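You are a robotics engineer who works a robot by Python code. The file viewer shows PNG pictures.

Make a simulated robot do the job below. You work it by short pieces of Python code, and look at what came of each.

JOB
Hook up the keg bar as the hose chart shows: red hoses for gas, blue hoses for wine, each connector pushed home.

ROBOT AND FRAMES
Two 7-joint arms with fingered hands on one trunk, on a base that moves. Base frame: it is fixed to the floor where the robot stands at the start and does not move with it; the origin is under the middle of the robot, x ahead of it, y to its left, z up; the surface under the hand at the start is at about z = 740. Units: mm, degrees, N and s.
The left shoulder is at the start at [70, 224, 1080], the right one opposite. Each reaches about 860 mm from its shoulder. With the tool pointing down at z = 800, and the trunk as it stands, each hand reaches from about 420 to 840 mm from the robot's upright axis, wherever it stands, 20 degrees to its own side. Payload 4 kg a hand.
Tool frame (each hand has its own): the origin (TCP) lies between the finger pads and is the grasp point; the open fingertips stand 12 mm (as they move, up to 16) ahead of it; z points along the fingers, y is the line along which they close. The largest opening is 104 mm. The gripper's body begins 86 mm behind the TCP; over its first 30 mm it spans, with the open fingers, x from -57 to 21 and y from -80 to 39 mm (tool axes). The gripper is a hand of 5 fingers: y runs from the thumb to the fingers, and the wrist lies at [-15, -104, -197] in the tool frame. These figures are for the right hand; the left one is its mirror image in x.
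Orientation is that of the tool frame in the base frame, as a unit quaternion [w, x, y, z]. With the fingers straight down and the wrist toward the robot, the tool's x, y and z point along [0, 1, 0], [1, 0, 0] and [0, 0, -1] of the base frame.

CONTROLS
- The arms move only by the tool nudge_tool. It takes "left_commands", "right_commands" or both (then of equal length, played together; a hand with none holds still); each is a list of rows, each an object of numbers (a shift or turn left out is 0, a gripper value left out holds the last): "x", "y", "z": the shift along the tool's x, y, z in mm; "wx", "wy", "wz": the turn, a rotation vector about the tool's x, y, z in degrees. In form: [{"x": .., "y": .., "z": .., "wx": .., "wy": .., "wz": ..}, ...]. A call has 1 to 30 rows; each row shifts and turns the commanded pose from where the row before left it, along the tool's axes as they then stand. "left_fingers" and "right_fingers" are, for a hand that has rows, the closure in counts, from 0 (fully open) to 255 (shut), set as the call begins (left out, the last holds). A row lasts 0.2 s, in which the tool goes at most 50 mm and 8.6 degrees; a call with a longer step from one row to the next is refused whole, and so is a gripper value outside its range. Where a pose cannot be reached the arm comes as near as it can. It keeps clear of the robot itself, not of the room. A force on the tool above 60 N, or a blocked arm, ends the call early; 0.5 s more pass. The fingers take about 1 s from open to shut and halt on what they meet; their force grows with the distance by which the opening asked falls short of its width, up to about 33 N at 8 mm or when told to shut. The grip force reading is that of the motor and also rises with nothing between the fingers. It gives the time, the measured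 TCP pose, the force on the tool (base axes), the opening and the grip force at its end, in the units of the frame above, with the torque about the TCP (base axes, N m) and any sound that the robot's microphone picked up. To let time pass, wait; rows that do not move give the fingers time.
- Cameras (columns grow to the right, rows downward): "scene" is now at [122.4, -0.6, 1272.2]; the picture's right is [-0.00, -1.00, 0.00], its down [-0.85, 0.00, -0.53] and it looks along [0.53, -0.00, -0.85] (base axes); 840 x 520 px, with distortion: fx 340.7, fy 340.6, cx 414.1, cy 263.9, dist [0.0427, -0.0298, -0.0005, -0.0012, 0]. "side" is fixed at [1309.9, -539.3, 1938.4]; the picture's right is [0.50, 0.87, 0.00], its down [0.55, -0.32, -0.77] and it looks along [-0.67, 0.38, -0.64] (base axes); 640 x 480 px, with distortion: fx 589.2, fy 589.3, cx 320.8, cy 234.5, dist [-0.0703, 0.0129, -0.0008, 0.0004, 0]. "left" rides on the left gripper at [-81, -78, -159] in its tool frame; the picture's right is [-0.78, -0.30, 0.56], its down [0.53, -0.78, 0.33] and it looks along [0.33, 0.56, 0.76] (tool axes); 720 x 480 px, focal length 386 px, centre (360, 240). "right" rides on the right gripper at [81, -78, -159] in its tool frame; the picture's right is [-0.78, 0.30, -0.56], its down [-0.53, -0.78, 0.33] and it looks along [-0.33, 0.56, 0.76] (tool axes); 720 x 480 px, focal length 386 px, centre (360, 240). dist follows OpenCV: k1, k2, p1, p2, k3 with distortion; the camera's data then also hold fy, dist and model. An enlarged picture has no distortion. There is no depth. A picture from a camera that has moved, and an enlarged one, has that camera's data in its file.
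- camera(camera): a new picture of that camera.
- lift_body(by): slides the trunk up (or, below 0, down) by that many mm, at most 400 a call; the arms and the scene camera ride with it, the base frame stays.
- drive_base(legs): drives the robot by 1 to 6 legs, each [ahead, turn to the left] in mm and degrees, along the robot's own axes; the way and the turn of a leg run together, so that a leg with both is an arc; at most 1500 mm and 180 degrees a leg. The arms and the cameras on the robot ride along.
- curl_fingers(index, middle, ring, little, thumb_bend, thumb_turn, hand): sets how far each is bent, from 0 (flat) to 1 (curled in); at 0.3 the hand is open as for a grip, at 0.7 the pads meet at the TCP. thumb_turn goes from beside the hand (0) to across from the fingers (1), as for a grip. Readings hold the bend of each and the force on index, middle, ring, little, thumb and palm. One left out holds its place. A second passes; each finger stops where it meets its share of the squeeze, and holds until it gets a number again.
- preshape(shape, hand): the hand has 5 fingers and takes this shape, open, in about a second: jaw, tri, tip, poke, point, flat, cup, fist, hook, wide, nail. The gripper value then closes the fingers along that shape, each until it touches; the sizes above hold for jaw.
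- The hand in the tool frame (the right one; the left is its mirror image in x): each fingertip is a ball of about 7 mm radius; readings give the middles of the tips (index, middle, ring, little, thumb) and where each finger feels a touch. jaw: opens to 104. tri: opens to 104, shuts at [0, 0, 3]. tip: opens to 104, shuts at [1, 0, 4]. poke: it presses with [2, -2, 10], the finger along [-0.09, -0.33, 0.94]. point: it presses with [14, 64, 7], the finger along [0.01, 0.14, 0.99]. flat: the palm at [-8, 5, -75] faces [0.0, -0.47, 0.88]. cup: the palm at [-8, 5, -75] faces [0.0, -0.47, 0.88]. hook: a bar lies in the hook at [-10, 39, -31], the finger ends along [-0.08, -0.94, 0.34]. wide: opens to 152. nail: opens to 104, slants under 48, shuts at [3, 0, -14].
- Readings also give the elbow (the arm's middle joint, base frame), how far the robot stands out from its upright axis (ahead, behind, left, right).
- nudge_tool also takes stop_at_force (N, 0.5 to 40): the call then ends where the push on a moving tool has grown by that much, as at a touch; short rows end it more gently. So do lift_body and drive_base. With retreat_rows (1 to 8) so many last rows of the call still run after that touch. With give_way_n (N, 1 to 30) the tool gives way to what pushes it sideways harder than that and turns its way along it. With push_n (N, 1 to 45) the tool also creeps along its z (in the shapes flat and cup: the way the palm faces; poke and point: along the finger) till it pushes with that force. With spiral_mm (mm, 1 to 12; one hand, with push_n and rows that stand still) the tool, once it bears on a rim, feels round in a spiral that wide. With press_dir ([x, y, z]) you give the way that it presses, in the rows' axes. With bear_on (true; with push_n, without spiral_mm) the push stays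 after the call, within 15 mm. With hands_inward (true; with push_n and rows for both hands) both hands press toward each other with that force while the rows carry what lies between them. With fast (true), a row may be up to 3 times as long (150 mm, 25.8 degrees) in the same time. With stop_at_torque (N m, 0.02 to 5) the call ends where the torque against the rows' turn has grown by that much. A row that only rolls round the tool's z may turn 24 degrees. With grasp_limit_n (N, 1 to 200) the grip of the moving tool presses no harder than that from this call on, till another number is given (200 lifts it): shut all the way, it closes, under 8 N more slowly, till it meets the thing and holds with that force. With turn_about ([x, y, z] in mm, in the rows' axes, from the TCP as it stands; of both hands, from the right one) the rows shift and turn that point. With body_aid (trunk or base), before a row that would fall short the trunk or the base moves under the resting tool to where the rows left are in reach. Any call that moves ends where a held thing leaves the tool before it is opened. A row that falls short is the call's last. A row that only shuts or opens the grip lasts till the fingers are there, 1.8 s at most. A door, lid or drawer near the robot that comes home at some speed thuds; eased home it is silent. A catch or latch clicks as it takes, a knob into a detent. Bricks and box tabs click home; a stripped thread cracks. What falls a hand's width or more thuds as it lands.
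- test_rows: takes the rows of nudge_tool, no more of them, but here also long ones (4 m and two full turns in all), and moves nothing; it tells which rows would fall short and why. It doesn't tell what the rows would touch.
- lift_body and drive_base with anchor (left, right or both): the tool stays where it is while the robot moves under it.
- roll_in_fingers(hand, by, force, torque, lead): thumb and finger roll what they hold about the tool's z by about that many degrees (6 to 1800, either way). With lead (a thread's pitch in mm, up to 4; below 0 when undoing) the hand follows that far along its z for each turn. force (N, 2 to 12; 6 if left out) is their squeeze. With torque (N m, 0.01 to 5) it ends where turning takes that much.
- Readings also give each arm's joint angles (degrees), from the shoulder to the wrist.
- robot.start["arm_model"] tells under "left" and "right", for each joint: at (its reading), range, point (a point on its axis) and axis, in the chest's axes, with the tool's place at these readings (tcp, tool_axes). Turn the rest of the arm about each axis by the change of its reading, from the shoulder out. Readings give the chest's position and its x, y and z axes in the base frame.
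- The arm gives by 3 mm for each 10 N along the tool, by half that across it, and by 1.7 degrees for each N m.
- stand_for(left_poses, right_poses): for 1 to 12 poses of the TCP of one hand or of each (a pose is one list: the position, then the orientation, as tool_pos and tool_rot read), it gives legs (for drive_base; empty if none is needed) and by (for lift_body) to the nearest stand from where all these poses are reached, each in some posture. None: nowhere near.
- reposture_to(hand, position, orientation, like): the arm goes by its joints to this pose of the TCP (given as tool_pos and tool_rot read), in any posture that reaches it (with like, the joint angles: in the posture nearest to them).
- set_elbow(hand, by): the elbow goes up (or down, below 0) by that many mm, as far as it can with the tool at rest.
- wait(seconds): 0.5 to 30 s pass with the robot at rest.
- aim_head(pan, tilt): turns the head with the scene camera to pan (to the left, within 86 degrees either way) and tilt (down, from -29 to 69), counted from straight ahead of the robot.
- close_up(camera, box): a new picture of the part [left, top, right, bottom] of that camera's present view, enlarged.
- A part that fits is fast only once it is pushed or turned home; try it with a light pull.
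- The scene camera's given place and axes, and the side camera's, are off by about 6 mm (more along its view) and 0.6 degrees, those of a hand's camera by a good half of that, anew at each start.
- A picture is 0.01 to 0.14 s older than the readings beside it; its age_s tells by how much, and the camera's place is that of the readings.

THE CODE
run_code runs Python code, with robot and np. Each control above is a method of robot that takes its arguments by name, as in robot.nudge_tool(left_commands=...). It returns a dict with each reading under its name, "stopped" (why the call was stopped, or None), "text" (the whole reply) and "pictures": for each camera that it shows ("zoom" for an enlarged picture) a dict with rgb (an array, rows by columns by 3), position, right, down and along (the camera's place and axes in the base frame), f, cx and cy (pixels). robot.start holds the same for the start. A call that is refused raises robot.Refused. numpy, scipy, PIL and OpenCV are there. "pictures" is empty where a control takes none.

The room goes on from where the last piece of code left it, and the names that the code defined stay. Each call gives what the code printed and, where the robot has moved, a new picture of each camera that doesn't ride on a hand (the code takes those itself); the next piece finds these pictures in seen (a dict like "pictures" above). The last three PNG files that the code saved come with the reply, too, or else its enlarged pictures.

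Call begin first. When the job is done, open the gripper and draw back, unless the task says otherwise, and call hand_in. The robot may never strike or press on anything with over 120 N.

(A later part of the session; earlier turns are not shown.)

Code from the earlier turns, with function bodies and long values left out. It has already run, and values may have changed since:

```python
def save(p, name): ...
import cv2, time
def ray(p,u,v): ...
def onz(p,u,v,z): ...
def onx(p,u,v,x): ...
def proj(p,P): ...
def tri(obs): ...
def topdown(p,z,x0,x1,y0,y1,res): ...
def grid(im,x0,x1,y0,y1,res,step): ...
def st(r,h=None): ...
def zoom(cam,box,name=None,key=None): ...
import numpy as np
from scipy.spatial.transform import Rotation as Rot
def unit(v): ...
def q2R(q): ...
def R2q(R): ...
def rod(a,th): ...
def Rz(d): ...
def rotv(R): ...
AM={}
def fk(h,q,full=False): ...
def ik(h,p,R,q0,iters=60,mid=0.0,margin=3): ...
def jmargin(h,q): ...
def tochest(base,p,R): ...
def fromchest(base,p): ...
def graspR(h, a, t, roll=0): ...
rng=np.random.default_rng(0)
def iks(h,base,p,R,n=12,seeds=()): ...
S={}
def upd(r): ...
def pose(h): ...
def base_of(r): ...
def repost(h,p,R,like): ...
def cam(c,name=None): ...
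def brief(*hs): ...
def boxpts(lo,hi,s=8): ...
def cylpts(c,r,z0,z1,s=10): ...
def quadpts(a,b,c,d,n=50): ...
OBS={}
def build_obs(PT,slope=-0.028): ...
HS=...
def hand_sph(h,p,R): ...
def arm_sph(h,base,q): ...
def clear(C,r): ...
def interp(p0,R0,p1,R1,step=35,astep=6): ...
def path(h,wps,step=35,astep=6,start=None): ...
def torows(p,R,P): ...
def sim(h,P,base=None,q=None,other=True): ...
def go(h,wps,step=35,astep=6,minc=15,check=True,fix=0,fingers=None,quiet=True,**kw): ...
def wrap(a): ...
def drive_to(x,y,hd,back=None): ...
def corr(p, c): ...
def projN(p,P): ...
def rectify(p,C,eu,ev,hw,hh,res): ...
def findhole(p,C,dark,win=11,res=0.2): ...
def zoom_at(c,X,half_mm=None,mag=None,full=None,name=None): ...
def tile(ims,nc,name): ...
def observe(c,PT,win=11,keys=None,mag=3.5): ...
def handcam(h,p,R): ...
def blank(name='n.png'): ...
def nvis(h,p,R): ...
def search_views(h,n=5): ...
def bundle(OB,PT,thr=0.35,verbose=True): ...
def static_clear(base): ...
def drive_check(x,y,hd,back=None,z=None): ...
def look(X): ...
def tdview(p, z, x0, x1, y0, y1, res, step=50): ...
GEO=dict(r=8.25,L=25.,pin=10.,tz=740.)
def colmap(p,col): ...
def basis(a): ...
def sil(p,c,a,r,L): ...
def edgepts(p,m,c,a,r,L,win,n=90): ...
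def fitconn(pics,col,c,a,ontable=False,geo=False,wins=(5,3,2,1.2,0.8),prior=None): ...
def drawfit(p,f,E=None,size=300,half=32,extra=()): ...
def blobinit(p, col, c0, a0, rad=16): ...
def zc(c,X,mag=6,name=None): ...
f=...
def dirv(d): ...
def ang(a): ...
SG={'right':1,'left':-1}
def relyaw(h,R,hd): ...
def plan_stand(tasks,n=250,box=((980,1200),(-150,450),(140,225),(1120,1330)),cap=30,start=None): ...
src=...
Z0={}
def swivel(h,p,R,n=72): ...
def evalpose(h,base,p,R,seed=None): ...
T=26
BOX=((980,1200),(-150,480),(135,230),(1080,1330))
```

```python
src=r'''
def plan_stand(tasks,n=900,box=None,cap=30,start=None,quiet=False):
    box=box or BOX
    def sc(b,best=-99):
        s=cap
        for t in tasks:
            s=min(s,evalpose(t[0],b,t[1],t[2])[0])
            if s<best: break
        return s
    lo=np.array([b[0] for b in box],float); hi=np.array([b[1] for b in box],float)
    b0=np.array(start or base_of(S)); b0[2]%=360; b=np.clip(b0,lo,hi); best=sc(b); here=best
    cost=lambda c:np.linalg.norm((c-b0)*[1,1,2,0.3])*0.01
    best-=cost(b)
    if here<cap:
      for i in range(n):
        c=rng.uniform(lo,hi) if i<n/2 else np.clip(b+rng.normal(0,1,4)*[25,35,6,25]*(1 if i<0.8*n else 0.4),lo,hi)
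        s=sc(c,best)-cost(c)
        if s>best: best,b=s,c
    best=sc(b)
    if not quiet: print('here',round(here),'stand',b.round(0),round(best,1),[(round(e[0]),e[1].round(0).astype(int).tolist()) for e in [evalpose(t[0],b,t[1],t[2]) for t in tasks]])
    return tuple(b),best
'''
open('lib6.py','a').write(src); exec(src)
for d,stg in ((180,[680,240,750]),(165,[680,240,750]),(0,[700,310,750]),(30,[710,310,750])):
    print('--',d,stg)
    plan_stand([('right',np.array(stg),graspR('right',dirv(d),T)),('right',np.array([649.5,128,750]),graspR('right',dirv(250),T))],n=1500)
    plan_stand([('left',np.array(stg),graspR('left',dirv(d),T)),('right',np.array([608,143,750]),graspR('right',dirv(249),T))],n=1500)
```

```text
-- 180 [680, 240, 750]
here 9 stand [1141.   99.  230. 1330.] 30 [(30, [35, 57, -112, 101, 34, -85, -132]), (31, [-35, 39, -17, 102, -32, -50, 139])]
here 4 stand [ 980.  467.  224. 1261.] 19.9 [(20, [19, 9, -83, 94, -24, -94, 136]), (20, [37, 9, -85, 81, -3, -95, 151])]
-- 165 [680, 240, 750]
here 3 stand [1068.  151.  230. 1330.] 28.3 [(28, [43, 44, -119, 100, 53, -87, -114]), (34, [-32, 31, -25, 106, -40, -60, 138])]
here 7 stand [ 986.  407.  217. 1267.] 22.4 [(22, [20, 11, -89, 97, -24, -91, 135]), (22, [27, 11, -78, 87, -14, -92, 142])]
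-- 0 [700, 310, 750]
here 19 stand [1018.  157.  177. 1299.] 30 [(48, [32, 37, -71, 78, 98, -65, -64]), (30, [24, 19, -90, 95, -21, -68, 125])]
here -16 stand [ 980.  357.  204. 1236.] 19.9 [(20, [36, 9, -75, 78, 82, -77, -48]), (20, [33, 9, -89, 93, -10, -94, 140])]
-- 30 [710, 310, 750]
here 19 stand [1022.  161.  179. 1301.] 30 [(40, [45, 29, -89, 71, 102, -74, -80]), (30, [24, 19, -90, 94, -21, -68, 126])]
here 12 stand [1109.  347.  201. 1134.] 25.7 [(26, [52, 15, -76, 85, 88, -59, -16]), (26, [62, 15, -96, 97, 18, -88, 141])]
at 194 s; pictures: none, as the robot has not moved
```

```python
src=r'''
def setz(z):
    d=z-S['chest position'][2]
    if abs(d)>8: upd(robot.lift_body(by=float(d)))
def stand(b,back=None):
    bz=S['chest position'][2]; z=max(bz,b[3])
    bx,by,_,_=base_of(S)
    if np.hypot(b[0]-bx,b[1]-by)<25: b=(bx,by,b[2],b[3])
    opts=[(min(drive_check(b[0],b[1],b[2],back=k,z=z).values()),k) for k in ((False,True) if back is None else (back,))]
    hd=base_of(S)[2]; dr=np.degrees(np.arctan2(b[1]-by,b[0]-bx))
    turn=lambda k:abs(wrap(dr+180*k-hd))+abs(wrap(b[2]-dr-180*k))
    ok=[o for o in opts if o[0]>35]
    fin=min(static_clear(tuple(b)).values())
    print('drive clear',opts,'end',fin)
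    if not ok or fin<30: raise Exception('drive not clear')
    k=min(ok,key=lambda o:turn(o[1]))[1]
    if b[3]>bz: setz(b[3])
    drive_to(b[0],b[1],b[2],back=k); setz(b[3])
def tcp_for(h,c,a,t,back=1.0):
    R=graspR(h,a,t); return np.array(c)-3.2*R[:,2]-back*unit(a),R
def measure_table(col,c0,a0,cams=('scene',),name='a.png',rad=14):
    pics=[zc(k,c0,mag=6 if k in('scene','side') else 3) for k in cams]
    c,a=blobinit(pics[0],col,c0,a0,rad); f=fitconn(pics,col,c,a,ontable=len(cams)<2)
    print('conn',f['c'],round(ang(f['a']),1),'pitch',round(np.degrees(np.arcsin(f['a'][2])),1),f['n'],f['rms'])
    if name: tile([drawfit(p,f,half=45) for p in pics],len(pics),name)
    return f
def fingers(h,c,**kw): return upd(robot.nudge_tool(**{h+'_commands':[{}],h+'_fingers':int(c)},**kw))
'''
open('lib6.py','a').write(src); exec(src)
upd(robot.preshape(shape='tip',hand='right')); fingers('right',178)
stand((1022,170,179,1300))
p,R=tcp_for('right',[649.5,128.3,746.5],dirv(250),T)
go('right',[([650,230,1000],R),(p+[0,0,45],R)],quiet=False,fix=1); brief('right')
look([650,130,750])
f=measure_table('blue',[649.5,128.3,746.5],dirv(250),cams=('right',),name='a.png')
pr=zc('right',f['c'],mag=3,name='b.png')
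ff=fitconn([pr],'blue',f['c'],f['a'],ontable=True,geo=True); print(ff['r'],ff['L'],ff['c'])
```

```text
drive clear [(127, False), (127, True)] end 128
base [1023.8, 172.0, 178.6]
sim right {'err': 18.6, 'jm': 3, 'q': array([ -2.,  11., -56., 103., -30., -63.,  92.]), 'bar': (207, 8), 'chart': (85, 24), 'pillar': (117, 33), 'table': (40, 5), 'other': (200, 24)}
Traceback (most recent call last):
  File "code34", line 34, in <module>
    go('right',[([650,230,1000],R),(p+[0,0,45],R)],quiet=False,fix=1); brief('right')
    ~~^^^^^^^^^^^^^^^^^^^^^^^^^^^^^^^^^^^^^^^^^^^^^^^^^^^^^^^^^^^^^^^
Exception: path not clear
at 199 s; pictures: scene, side
```

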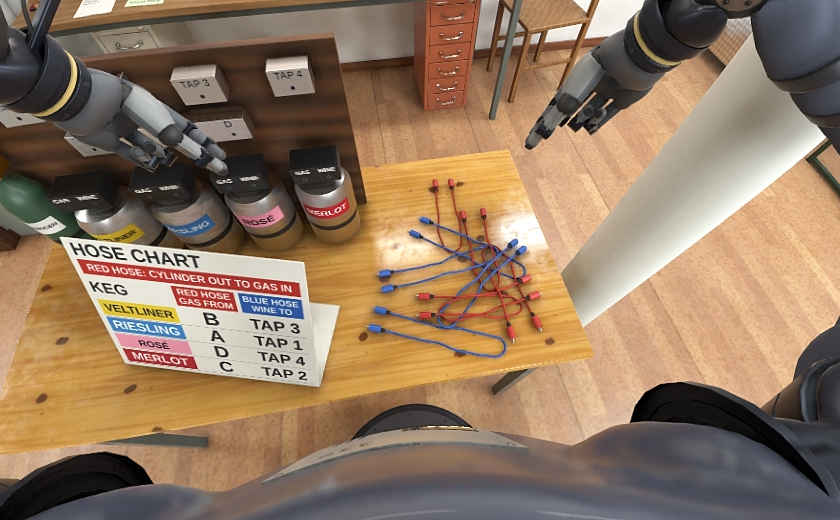

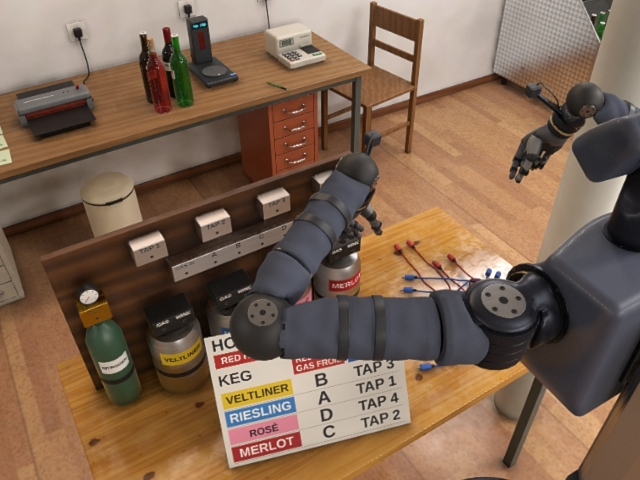

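```python
wps=[([550,220,930],R),(p+[0,0,45],R)]
P=path('right',wps+[(p,R)],step=48,astep=8); print(len(P),sim('right',P))
r=robot.test_rows(right_commands=torows(*pose('right'),P)); print(r['text'][:800], [k for k in r.keys()])
```

```text
12 {'err': 0.0, 'jm': 12, 'q': array([ -1.,  11., -58.,  94., -32., -57.,  98.]), 'bar': (175, 4), 'chart': (71, 24), 'pillar': (124, 33), 'table': (-5, 5), 'other': (176, 24)}
every row is in reach
right fingertips at the last pose, as now bent (base frame): [[630.0, 138.0, 745.0], [665.0, 158.0, 787.0], [674.0, 174.0, 788.0], [680.0, 186.0, 789.0], [674.0, 123.0, 746.0]] ['stopped', 'text', 'every row is in reach', 'right fingertips at the last pose, as now bent (base frame)', 'pictures']
at 199 s; pictures: scene, side
```

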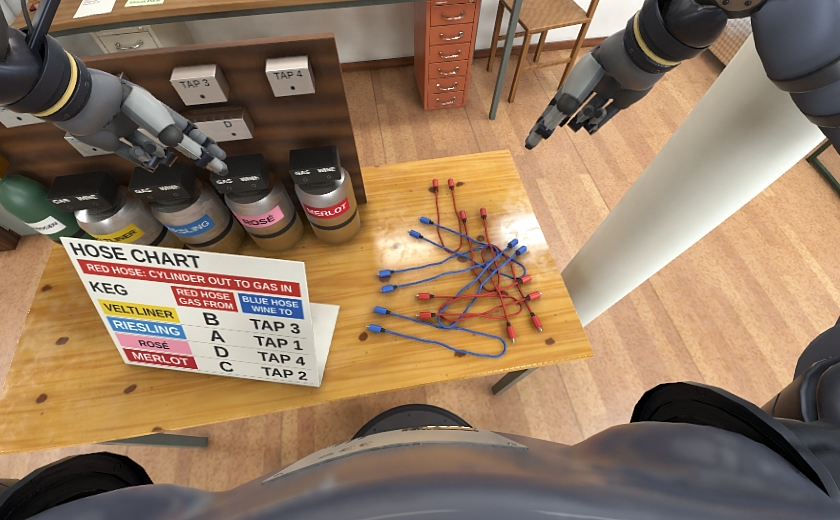

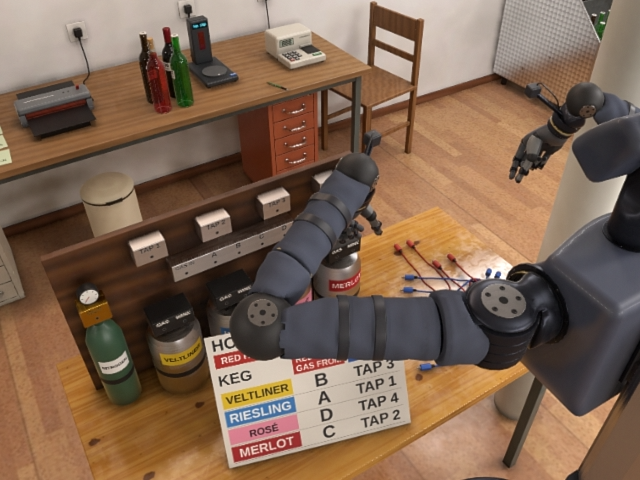

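```python
HS[5]=[-9,24,-24,11]; HS[7]=[-9,0,-28,10]; HS[9]=[-9,30,-45,10]; HS[4]=[0,19,3.5,7]; HS[6]=[3,30,-14,9]; HS[8]=[7,42,-36,10]
go('right',wps,fix=1); brief('right')
f=measure_table('blue',[649.5,128.3,746.5],dirv(250),cams=('right',),name='a.png')
pr=zc('right',f['c'],mag=2,name='b.png')
ff=fitconn([pr],'blue',f['c'],f['a'],ontable=True,geo=True); print(ff['r'],ff['L'],ff['c'])
```

```text
t 203.5 stopped None base [1021.2  173.7  178.8 1300.4]
  right [650.7, 131.1, 793.5] [-0.186, -0.56, 0.797, -0.127] F [-0.2, -0.2, 0.4] gap 31.0 grip 0.1 q [28.0, 19.0, -92.0, 102.0, -17.0, -76.0, 124.0]
conn [649.7  128.73 746.5 ] 249.2 pitch 0.0 [60] 0.13
7.755419459707892 26.43440451676568 [649.7  128.47 746.56]
at 203 s; pictures: scene, side, a.png, b.png
```

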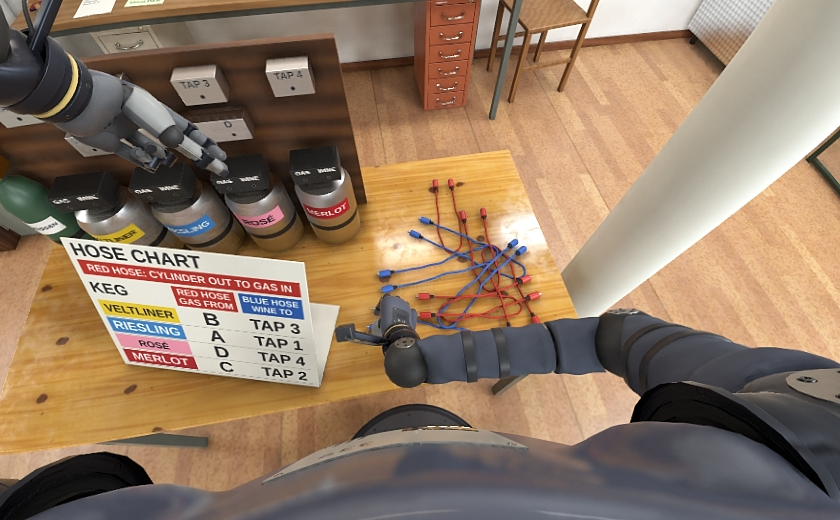

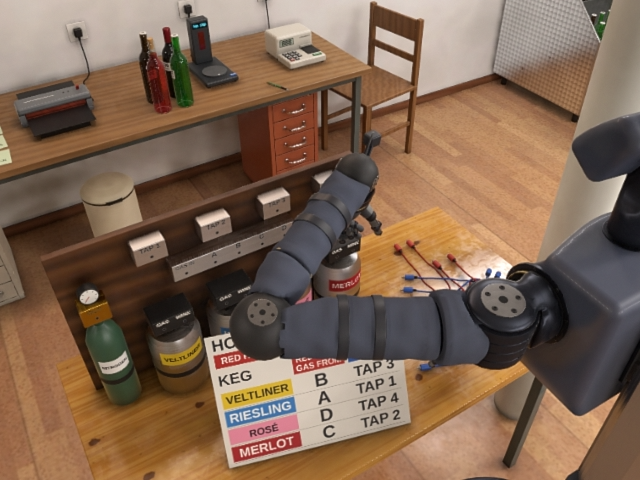

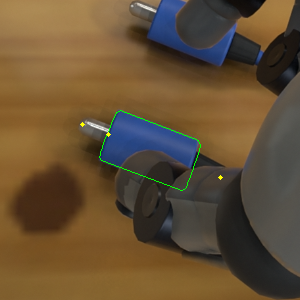

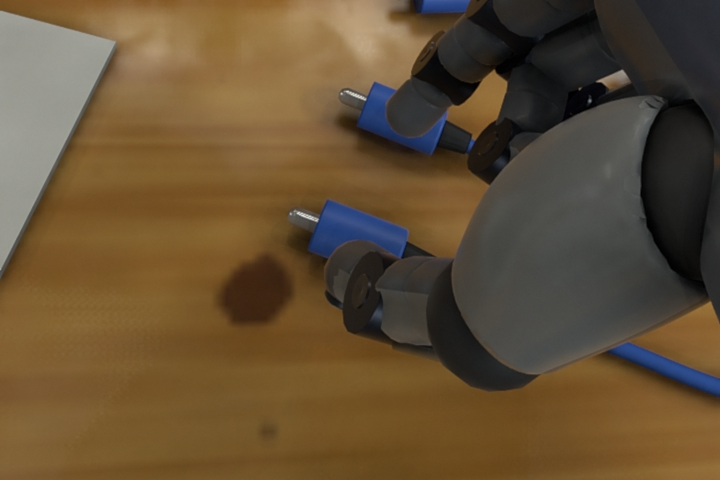

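```python
GEO.update(r=7.75,L=26.5,pin=8.7)
p,R=tcp_for('right',f['c'],f['a'],T)
go('right',[(p+[0,0,8],R)],check=False,fix=1); brief('right')
r=go('right',[(p+[0,0,-3],R)],check=False,step=2,stop_at_force=3); brief('right'); print(r['text'][:200], S['right_finger forces'])
pc,_=pose('right'); print('target',p,'now',pc)
zc('right',f['c'],mag=3,name='a.png')
```

```text
t 204.7 stopped None base [1021.2  172.2  178.8 1299.5]
  right [651.4, 131.0, 757.9] [-0.183, -0.554, 0.802, -0.128] F [0.2, 0.0, -0.3] gap 31.0 grip 0.0 q [26.0, 18.0, -92.0, 95.0, -19.0, -72.0, 128.0]
STOPPED stopped in row 5 (right hand): the force on the tool changed by as much as was asked; the commanded pose now lies on the row's line, as far along as the tool got
t 206.2 stopped stopped in row 5 (right hand): the force on the tool changed by as much as was asked; the commanded pose now lies on the row's line, as far along as the tool got base [1021.3  172.3  178.8 1299.4]
  right [649.5, 130.2, 753.7] [-0.19, -0.551, 0.803, -0.128] F [-0.4, -0.5, 0.1] gap 30.7 grip 0.1 q [26.0, 18.0, -92.0, 94.0, -20.0, -70.0, 129.0]
t: 206.2
left_tool_pos: [567.0, -13.8, 1186.3]
left_tool_rot: [-0.289, 0.843, -0.448, -0.076]
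left_force: [-1.2, 0.3, 0.4]
left_torque: [0.0, -0.03, 0.04]
left_finger_gap: 30.2
left_grip_force: 0.1
le [0.0, 0.0, 0.0, 0.0, 0.2, 0.1]
target [650.55 130.97 749.38] now [649.5 130.2 753.7]
at 206 s; pictures: scene, side, a.png
```

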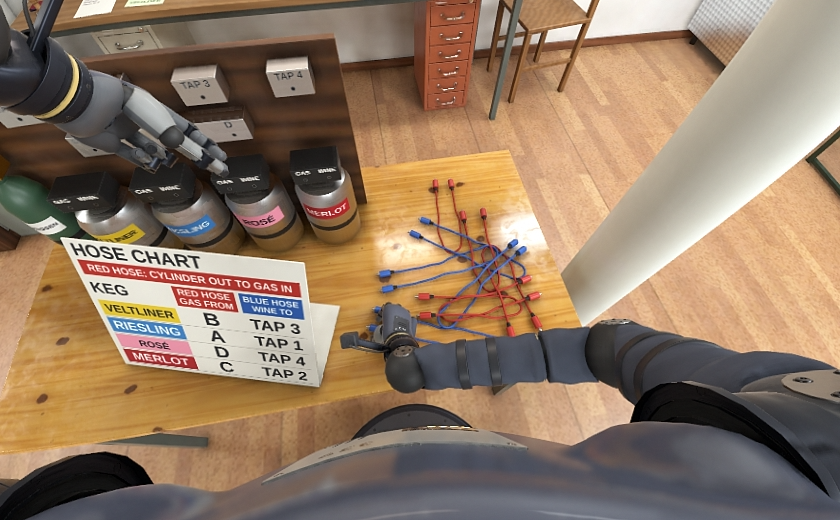

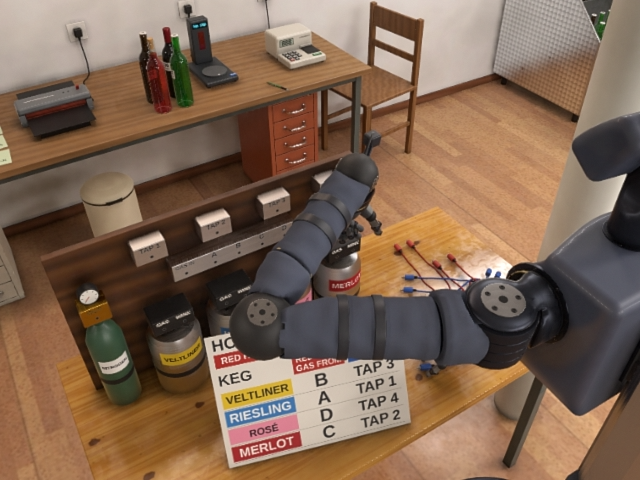

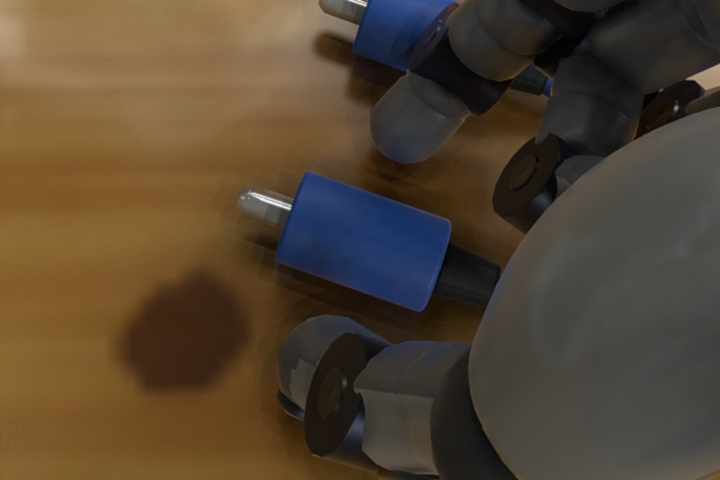

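```python
def tl(h,v): return [float(x) for x in pose(h)[1].T@np.array(v,float)]
def head(r):
    L=r['text'].split('\n'); return [l for l in L if not l.startswith(('left_','right_','t:','trunk','robot x','stands','chest','head'))]
r=upd(robot.nudge_tool(right_commands=[{}]*5,push_n=2,press_dir=tl('right',[0,0,-1]))); brief('right'); print(head(r),S['right_finger forces'],[ (k,v) for k,v in r.items() if 'touch' in k])
zc('right',f['c'],mag=3,name='a.png'); zc('side',f['c'],mag=6,name='b.png')
```

```text
t 207.6 stopped None base [1021.3  172.4  178.8 1299.5]
  right [650.1, 131.4, 753.0] [-0.19, -0.55, 0.803, -0.129] F [-0.3, -0.5, 2.8] gap 31.7 grip 0.0 q [26.0, 18.0, -92.0, 94.0, -20.0, -70.0, 129.0]
["right joints allow a turn about the tool's z of: [100.0, -140.0]"] [0.0, 0.0, 0.0, 0.0, 2.6, 0.0] [('right_touch', [None, None, None, None, [-4.9, -24.4, 11.6]])]
at 208 s; pictures: scene, side, a.png, b.png
```

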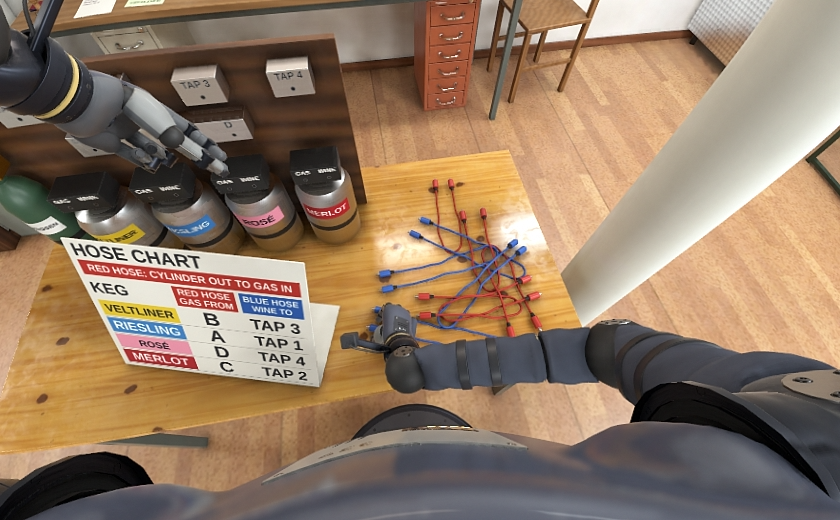

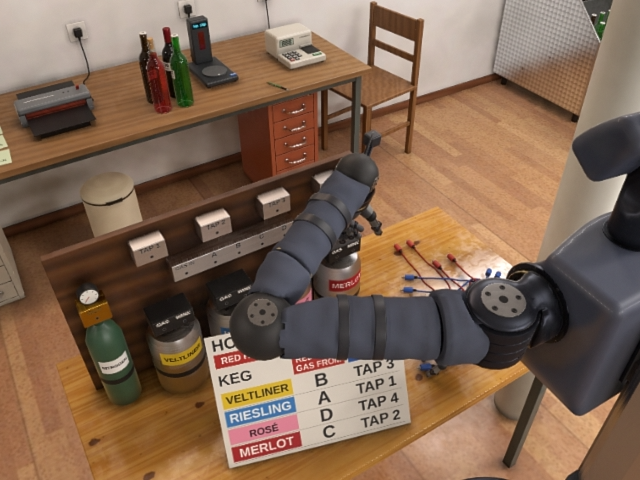

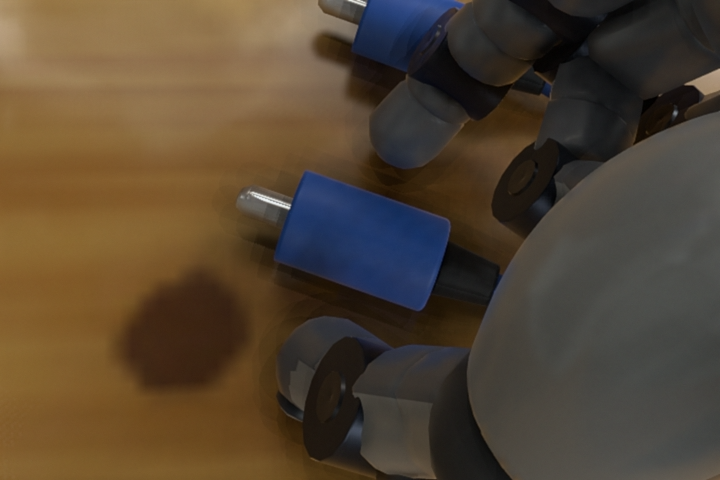

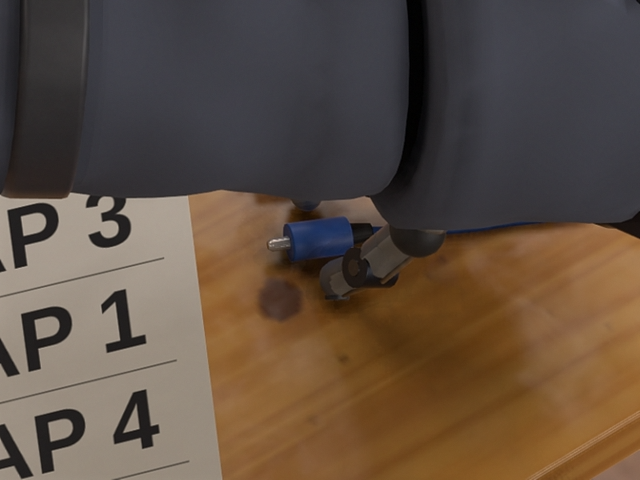

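```python
r=fingers('right',255); brief('right'); print(head(r),S['right_finger forces'],r.get('right_touch'),S['right_fingertips'])
p0=zc('right',f['c'],mag=3,name='a.png')
p,R=pose('right'); r=go('right',[(p+[0,0,40],R)],check=False,step=8); brief('right'); print(head(r),S['right_finger forces'],r.get('right_touch'))
p1=zc('right',pose('right')[0],mag=3,name='b.png')
```

```text
t 208.5 stopped None base [1021.6  172.3  178.8 1299.5]
  right [650.2, 128.5, 752.4] [-0.19, -0.55, 0.803, -0.129] F [1.0, 0.3, 4.0] gap 15.7 grip 0.1 q [25.0, 18.0, -92.0, 94.0, -20.0, -70.0, 129.0]
["right joints allow a turn about the tool's z of: [100.0, -140.0]"] [0.2, 0.0, 0.0, 0.0, 3.3, 0.1] [None, None, None, None, [-5.2, -19.4, 11.9]] [[-0.5, 13.5, 3.7], [-8.9, -3.8, -46.6], [-25.5, -7.0, -55.7], [-37.0, -7.9, -61.9], [0.5, -18.0, 3.3]]
t 210.1 stopped None base [1021.   172.2  178.8 1299.5]
  right [649.6, 129.0, 792.9] [-0.191, -0.55, 0.803, -0.128] F [-0.4, -0.4, 0.6] gap 5.4 grip 0.0 q [27.0, 19.0, -91.0, 102.0, -18.0, -76.0, 125.0]
["right joints allow a turn about the tool's z of: [90.0, -360.0]"] [0.0, 0.0, 0.1, 0.0, 0.0, 0.0] None
at 210 s; pictures: scene, side, a.png, b.png
```

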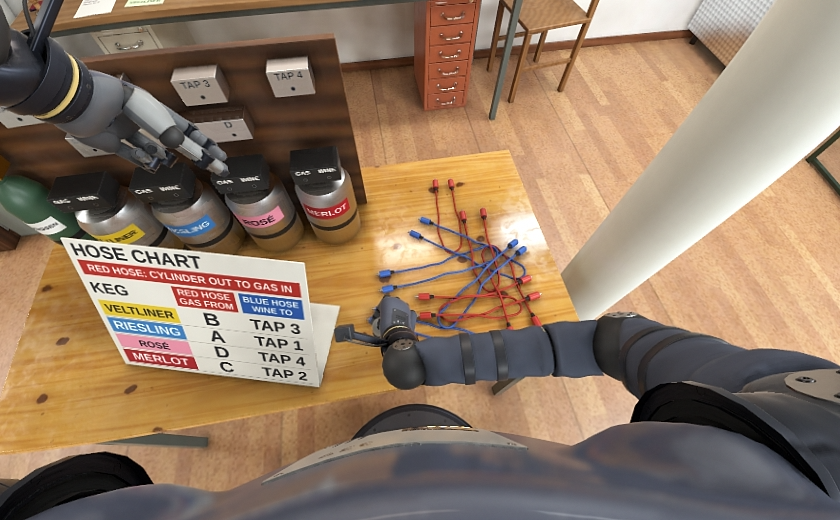

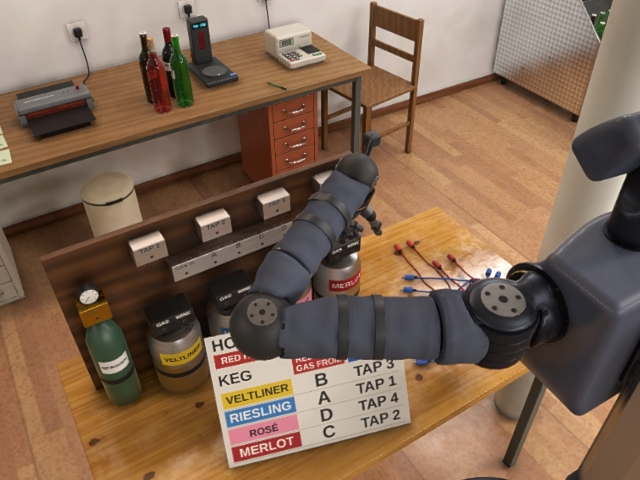

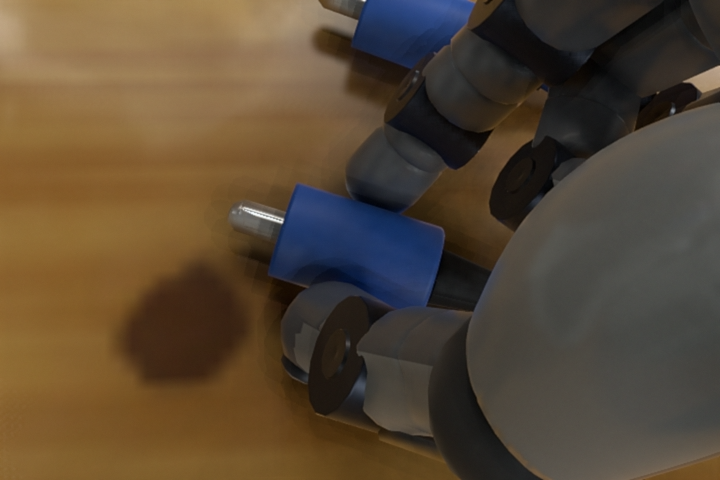

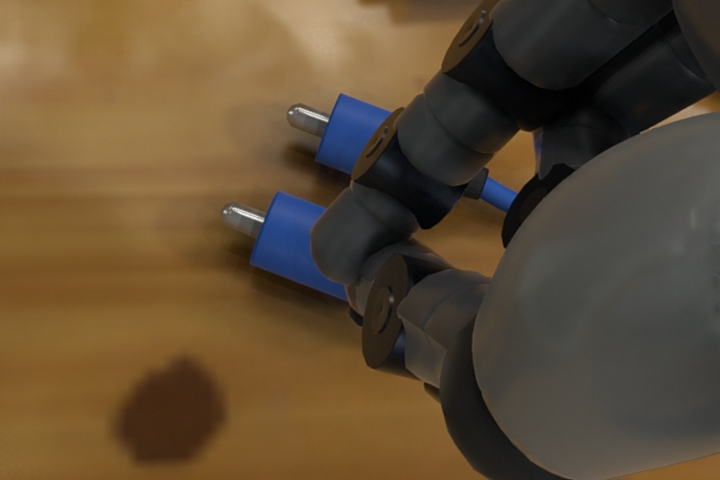

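```python
fingers('right',120)
p,R=pose('right'); go('right',[(p+[-10,15,10],R)],check=False)
f=measure_table('blue',[632,135,746.5],dirv(250),cams=('right',),name='a.png',rad=8)
f2=measure_table('blue',[608,143,746.5],dirv(250),cams=('right',),name=None,rad=8)
pr=zc('right',f['c'],mag=2,name='b.png')
```

```text
conn [631.95 129.28 746.55] 247.2 pitch -0.0 [90] 0.12
conn [608.08 143.93 746.55] 247.6 pitch 0.0 [90] 0.08
at 212 s; pictures: scene, side, a.png, b.png
```

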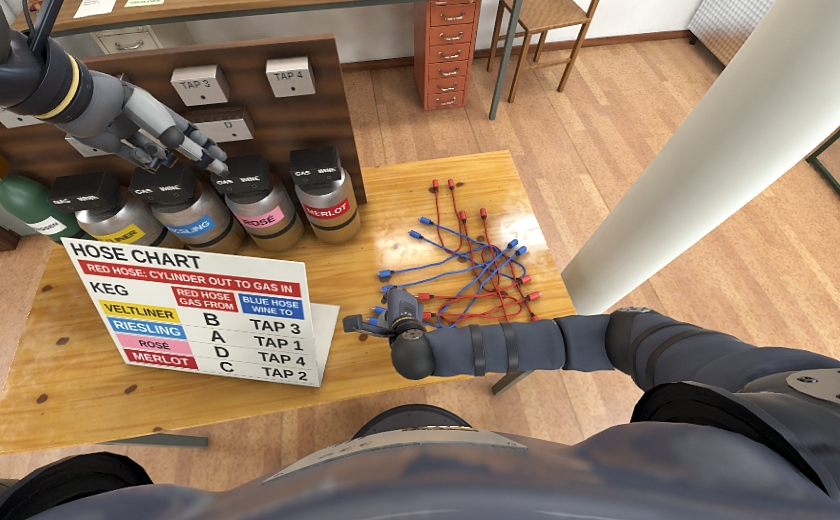

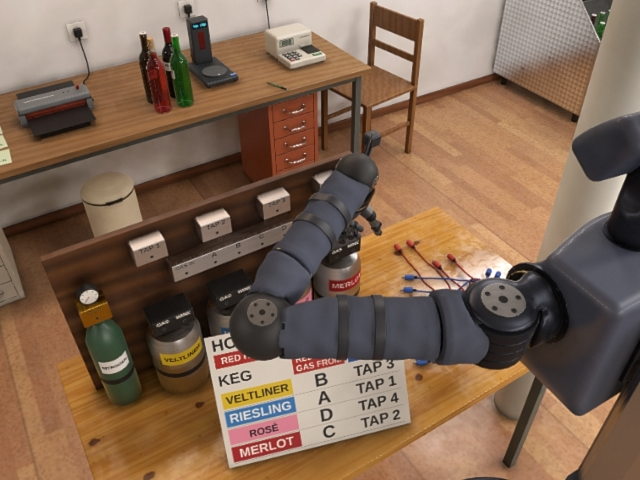

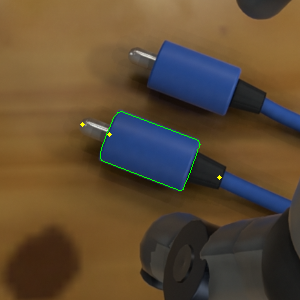

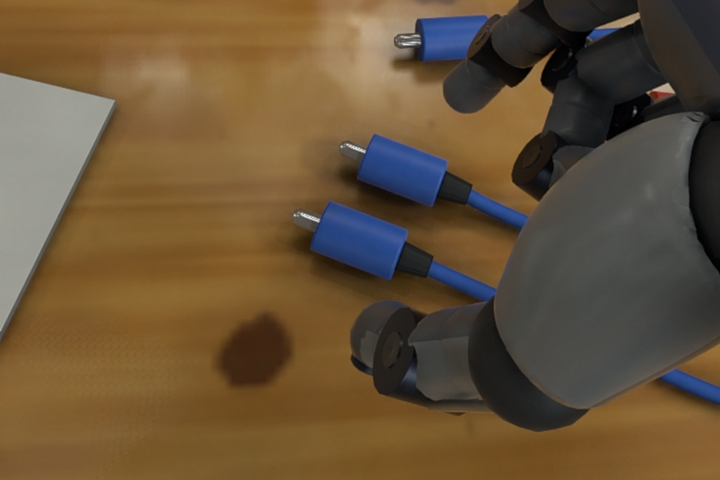

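```python
fingers('right',180)
p,R=tcp_for('right',f['c'],f['a'],T,back=0.5); p=p-R[:,1]*7; p[2]=753.6
go('right',[(p+[0,0,20],R)],check=False,fix=1)
r=go('right',[(p,R)],check=False,step=3,stop_at_force=4); brief('right'); print(S['right_finger forces'],r.get('right_touch'))
r=upd(robot.nudge_tool(right_commands=[{}]*10,right_fingers=255)); brief('right'); print(head(r),S['right_finger forces'],r.get('right_touch'),S['right_fingertips'])
p0=zc('right',pose('right')[0],mag=3,name='a.png')
```

```text
t 216.2 stopped None base [1021.1  173.1  178.8 1300.4]
  right [639.2, 126.3, 752.6] [-0.185, -0.541, 0.811, -0.124] F [0.6, -0.1, 1.2] gap 29.4 grip 0.0 q [26.0, 16.0, -91.0, 92.0, -19.0, -71.0, 127.0]
[0.2, 0.0, 0.0, 0.1, 0.0, 0.0] None
t 219.5 stopped None base [1021.6  173.4  178.8 1300.5]
  right [639.6, 128.8, 755.1] [-0.185, -0.541, 0.811, -0.124] F [-0.2, -0.5, 1.6] gap 7.3 grip 33.2 q [26.0, 16.0, -91.0, 92.0, -19.0, -71.0, 127.0]
["right joints allow a turn about the tool's z of: [90.0, -90.0]"] [26.6, 0.1, 0.1, 0.0, 27.5, 0.0] [[-0.1, 4.8, 4.1], None, None, None, [-0.3, -8.1, 3.3]] [[0.7, 9.2, 3.8], [-7.9, -2.8, -57.8], [-26.3, -4.7, -64.8], [-36.4, -5.0, -69.5], [-0.1, -12.6, 2.4]]
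at 220 s; pictures: scene, side, a.png
```

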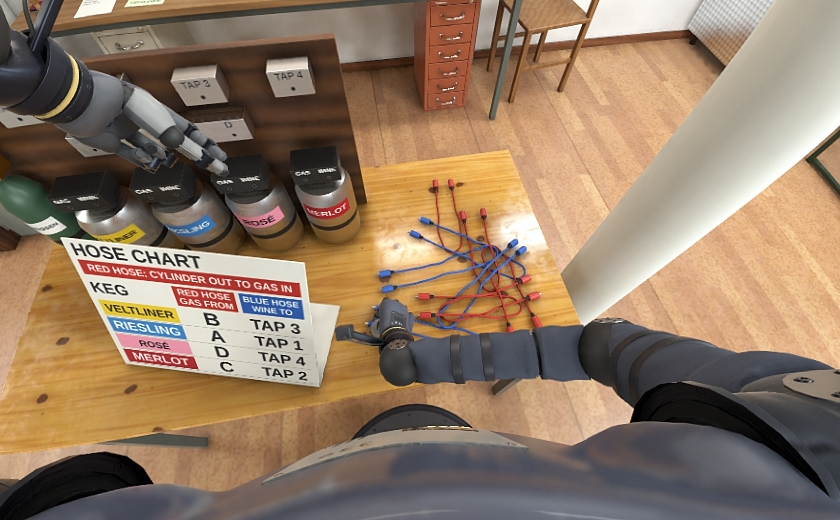

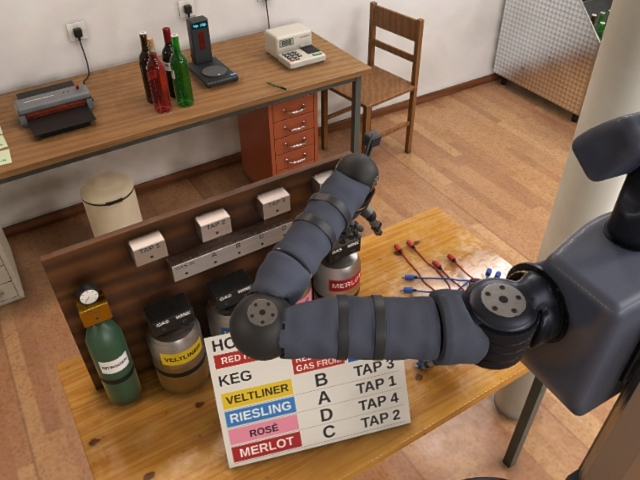

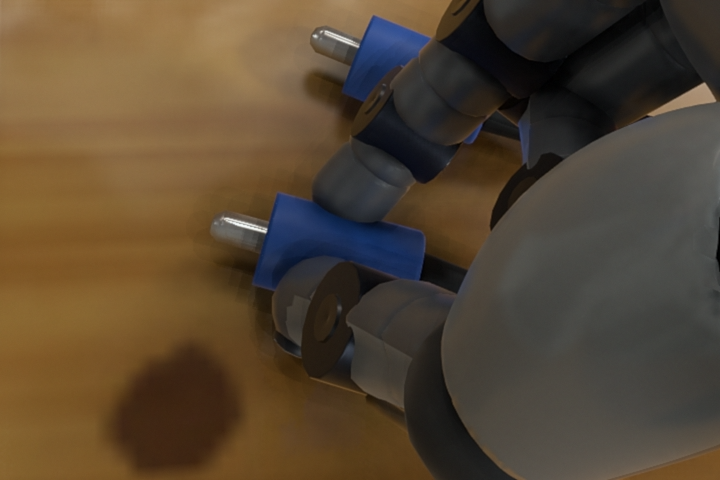

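```python
src=r'''
IH={}
def inhand(h,col,cams=None,t=None,name='a.png',wins=(4,3,2,1.2,0.8),extra=(),half=32,show=True):
    p,R=pose(h); sg=SG[h]
    if h in IH and t is None: c0,a0=IH[h]
    else:
        t=np.radians(t or T); a0=np.array([sg*np.cos(t),0,np.sin(t)]); c0=np.array([0,-1.5,4.])+a0*1
    c,a=p+R@c0,R@a0; cams=cams or (h,'scene')
    pics=[zc(k,c,mag=6 if k in('scene','side') else (3.5 if k==h else 4)) for k in cams]
    f=fitconn(pics,col,c,a,wins=wins); ci,ai=R.T@(f['c']-p),R.T@f['a']; IH[h]=(ci,ai)
    tip=ci+ai*(GEO['L']/2+GEO['pin'])
    print(h,'c',ci,'tilt',round(np.degrees(np.arctan2(ai[2],sg*ai[0])),1),'yaw',round(np.degrees(np.arcsin(ai[1])),1),'tip',tip,f['n'],f['rms'])
    f['ims']=[drawfit(q,f,extra=extra,half=half) for q in pics]
    if name: tile(f['ims'],len(pics),name)
    f['pics']=pics; return f
'''
open('lib6.py','a').write(src); exec(src)
p,R=pose('right'); r=go('right',[(p+[0,0,40],R)],check=False,step=8); brief('right'); print(head(r),S['right_finger forces'],r.get('right_touch'))
p1=zc('right',pose('right')[0],mag=3,name='b.png')
f=inhand('right','blue',cams=('right','side'),t=T)
```

```text
t 220.9 stopped None base [1021.5  173.5  178.8 1300.7]
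  right [638.8, 127.0, 795.0] [-0.185, -0.541, 0.811, -0.124] F [0.4, 0.5, 0.6] gap 7.2 grip 32.8 q [28.0, 18.0, -90.0, 100.0, -16.0, -77.0, 124.0]
["right joints allow a turn about the tool's z of: [90.0, -360.0]"] [26.4, 0.1, 0.1, 0.1, 26.0, 0.0] [[-0.4, 4.6, 3.6], None, None, None, [0.2, -8.3, 3.1]]
right c [-6.97  1.51 10.75] tilt 24.9 yaw -5.9 tip [12.82 -0.76 19.96] [48, 0] 0.14
at 221 s; pictures: scene, side, b.png, a.png
```

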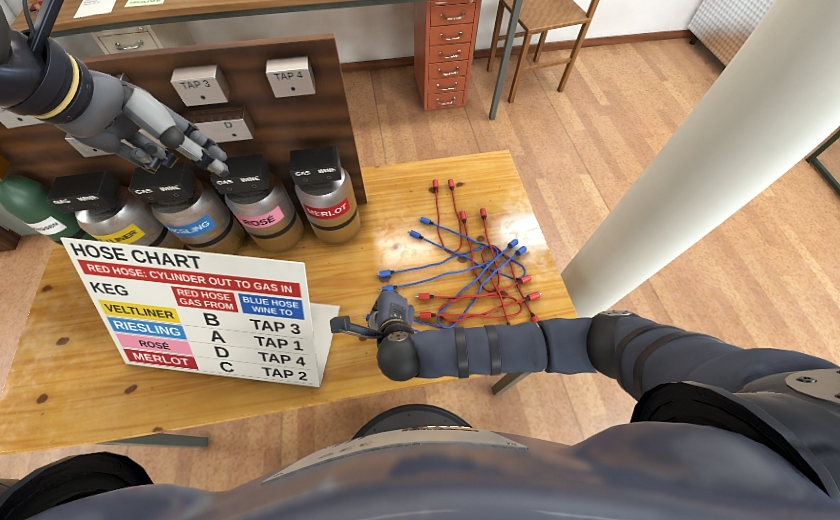

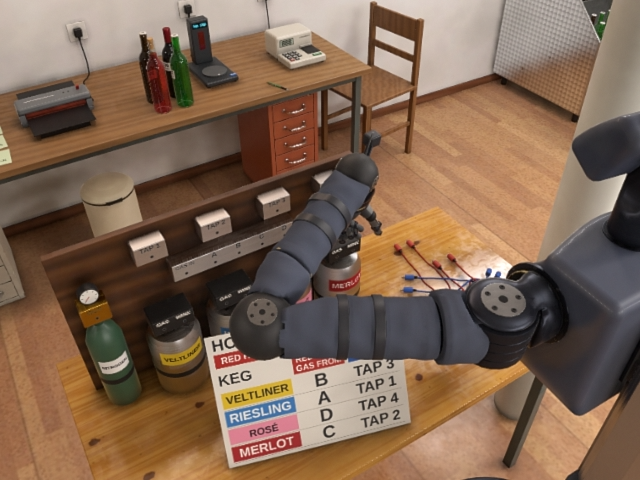

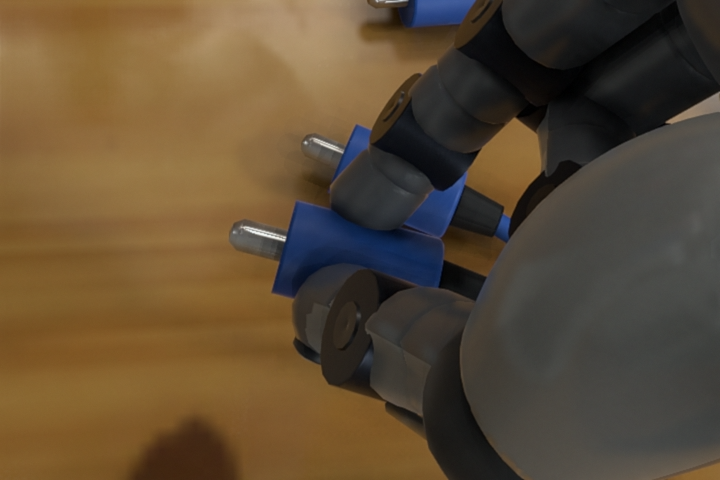

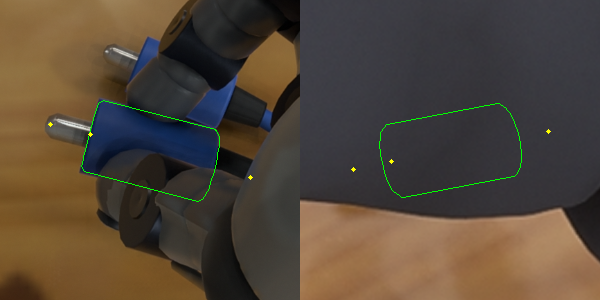

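```python
src=r'''
def arc(h,p0,d0,p1,d1,t,n=None,roll0=0,roll1=0):
    n=n or int(max(1,np.ceil(abs(d1-d0)/30),np.ceil(abs(roll1-roll0)/30)))
    return [(np.array(p0)+(np.array(p1,float)-p0)*k/n,graspR(h,dirv(d0+(d1-d0)*k/n),t,SG[h]*(roll0+(roll1-roll0)*k/n))) for k in range(1,n+1)]
def reach(h,wps):
    P=path(h,wps,step=48,astep=8.4)
    if len(P)>30: P=[P[int(round(i))] for i in np.linspace(0,len(P)-1,30)]
    r=robot.test_rows(**{h+'_commands':torows(*pose(h),P)}); ok='every row is in reach' in r['text']
    if not ok: print(r['text'][:700])
    return ok
'''
open('lib6.py','a').write(src); exec(src)
p,R=pose('right')
wps=arc('right',p+[0,0,20],247,[705,310,800],390,T)
print(sim('right',path('right',wps)),reach('right',wps))
go('right',wps,step=20,astep=6); brief('right')
p2=zc('right',pose('right')[0],mag=3,name='b.png')
look([700,290,750]); zc('scene',[680,290,750],mag=3,name='a.png')
```

```text
{'err': 0.0, 'jm': 29, 'q': array([ 38.,  31., -72.,  81.,  91., -86., -72.]), 'bar': (200, 8), 'chart': (85, 24), 'pillar': (172, 33), 'table': (48, 4), 'other': (236, 24)} True
t 226.5 stopped None base [1021.4  174.1  178.8 1302. ]
  right [704.4, 310.4, 799.2] [-0.059, 0.941, 0.253, 0.218] F [0.6, 0.7, -0.4] gap 7.3 grip 33.3 q [78.0, 20.0, -140.0, 80.0, -33.0, 51.0, 88.0]
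at 229 s; pictures: scene, side, b.png, a.png
```

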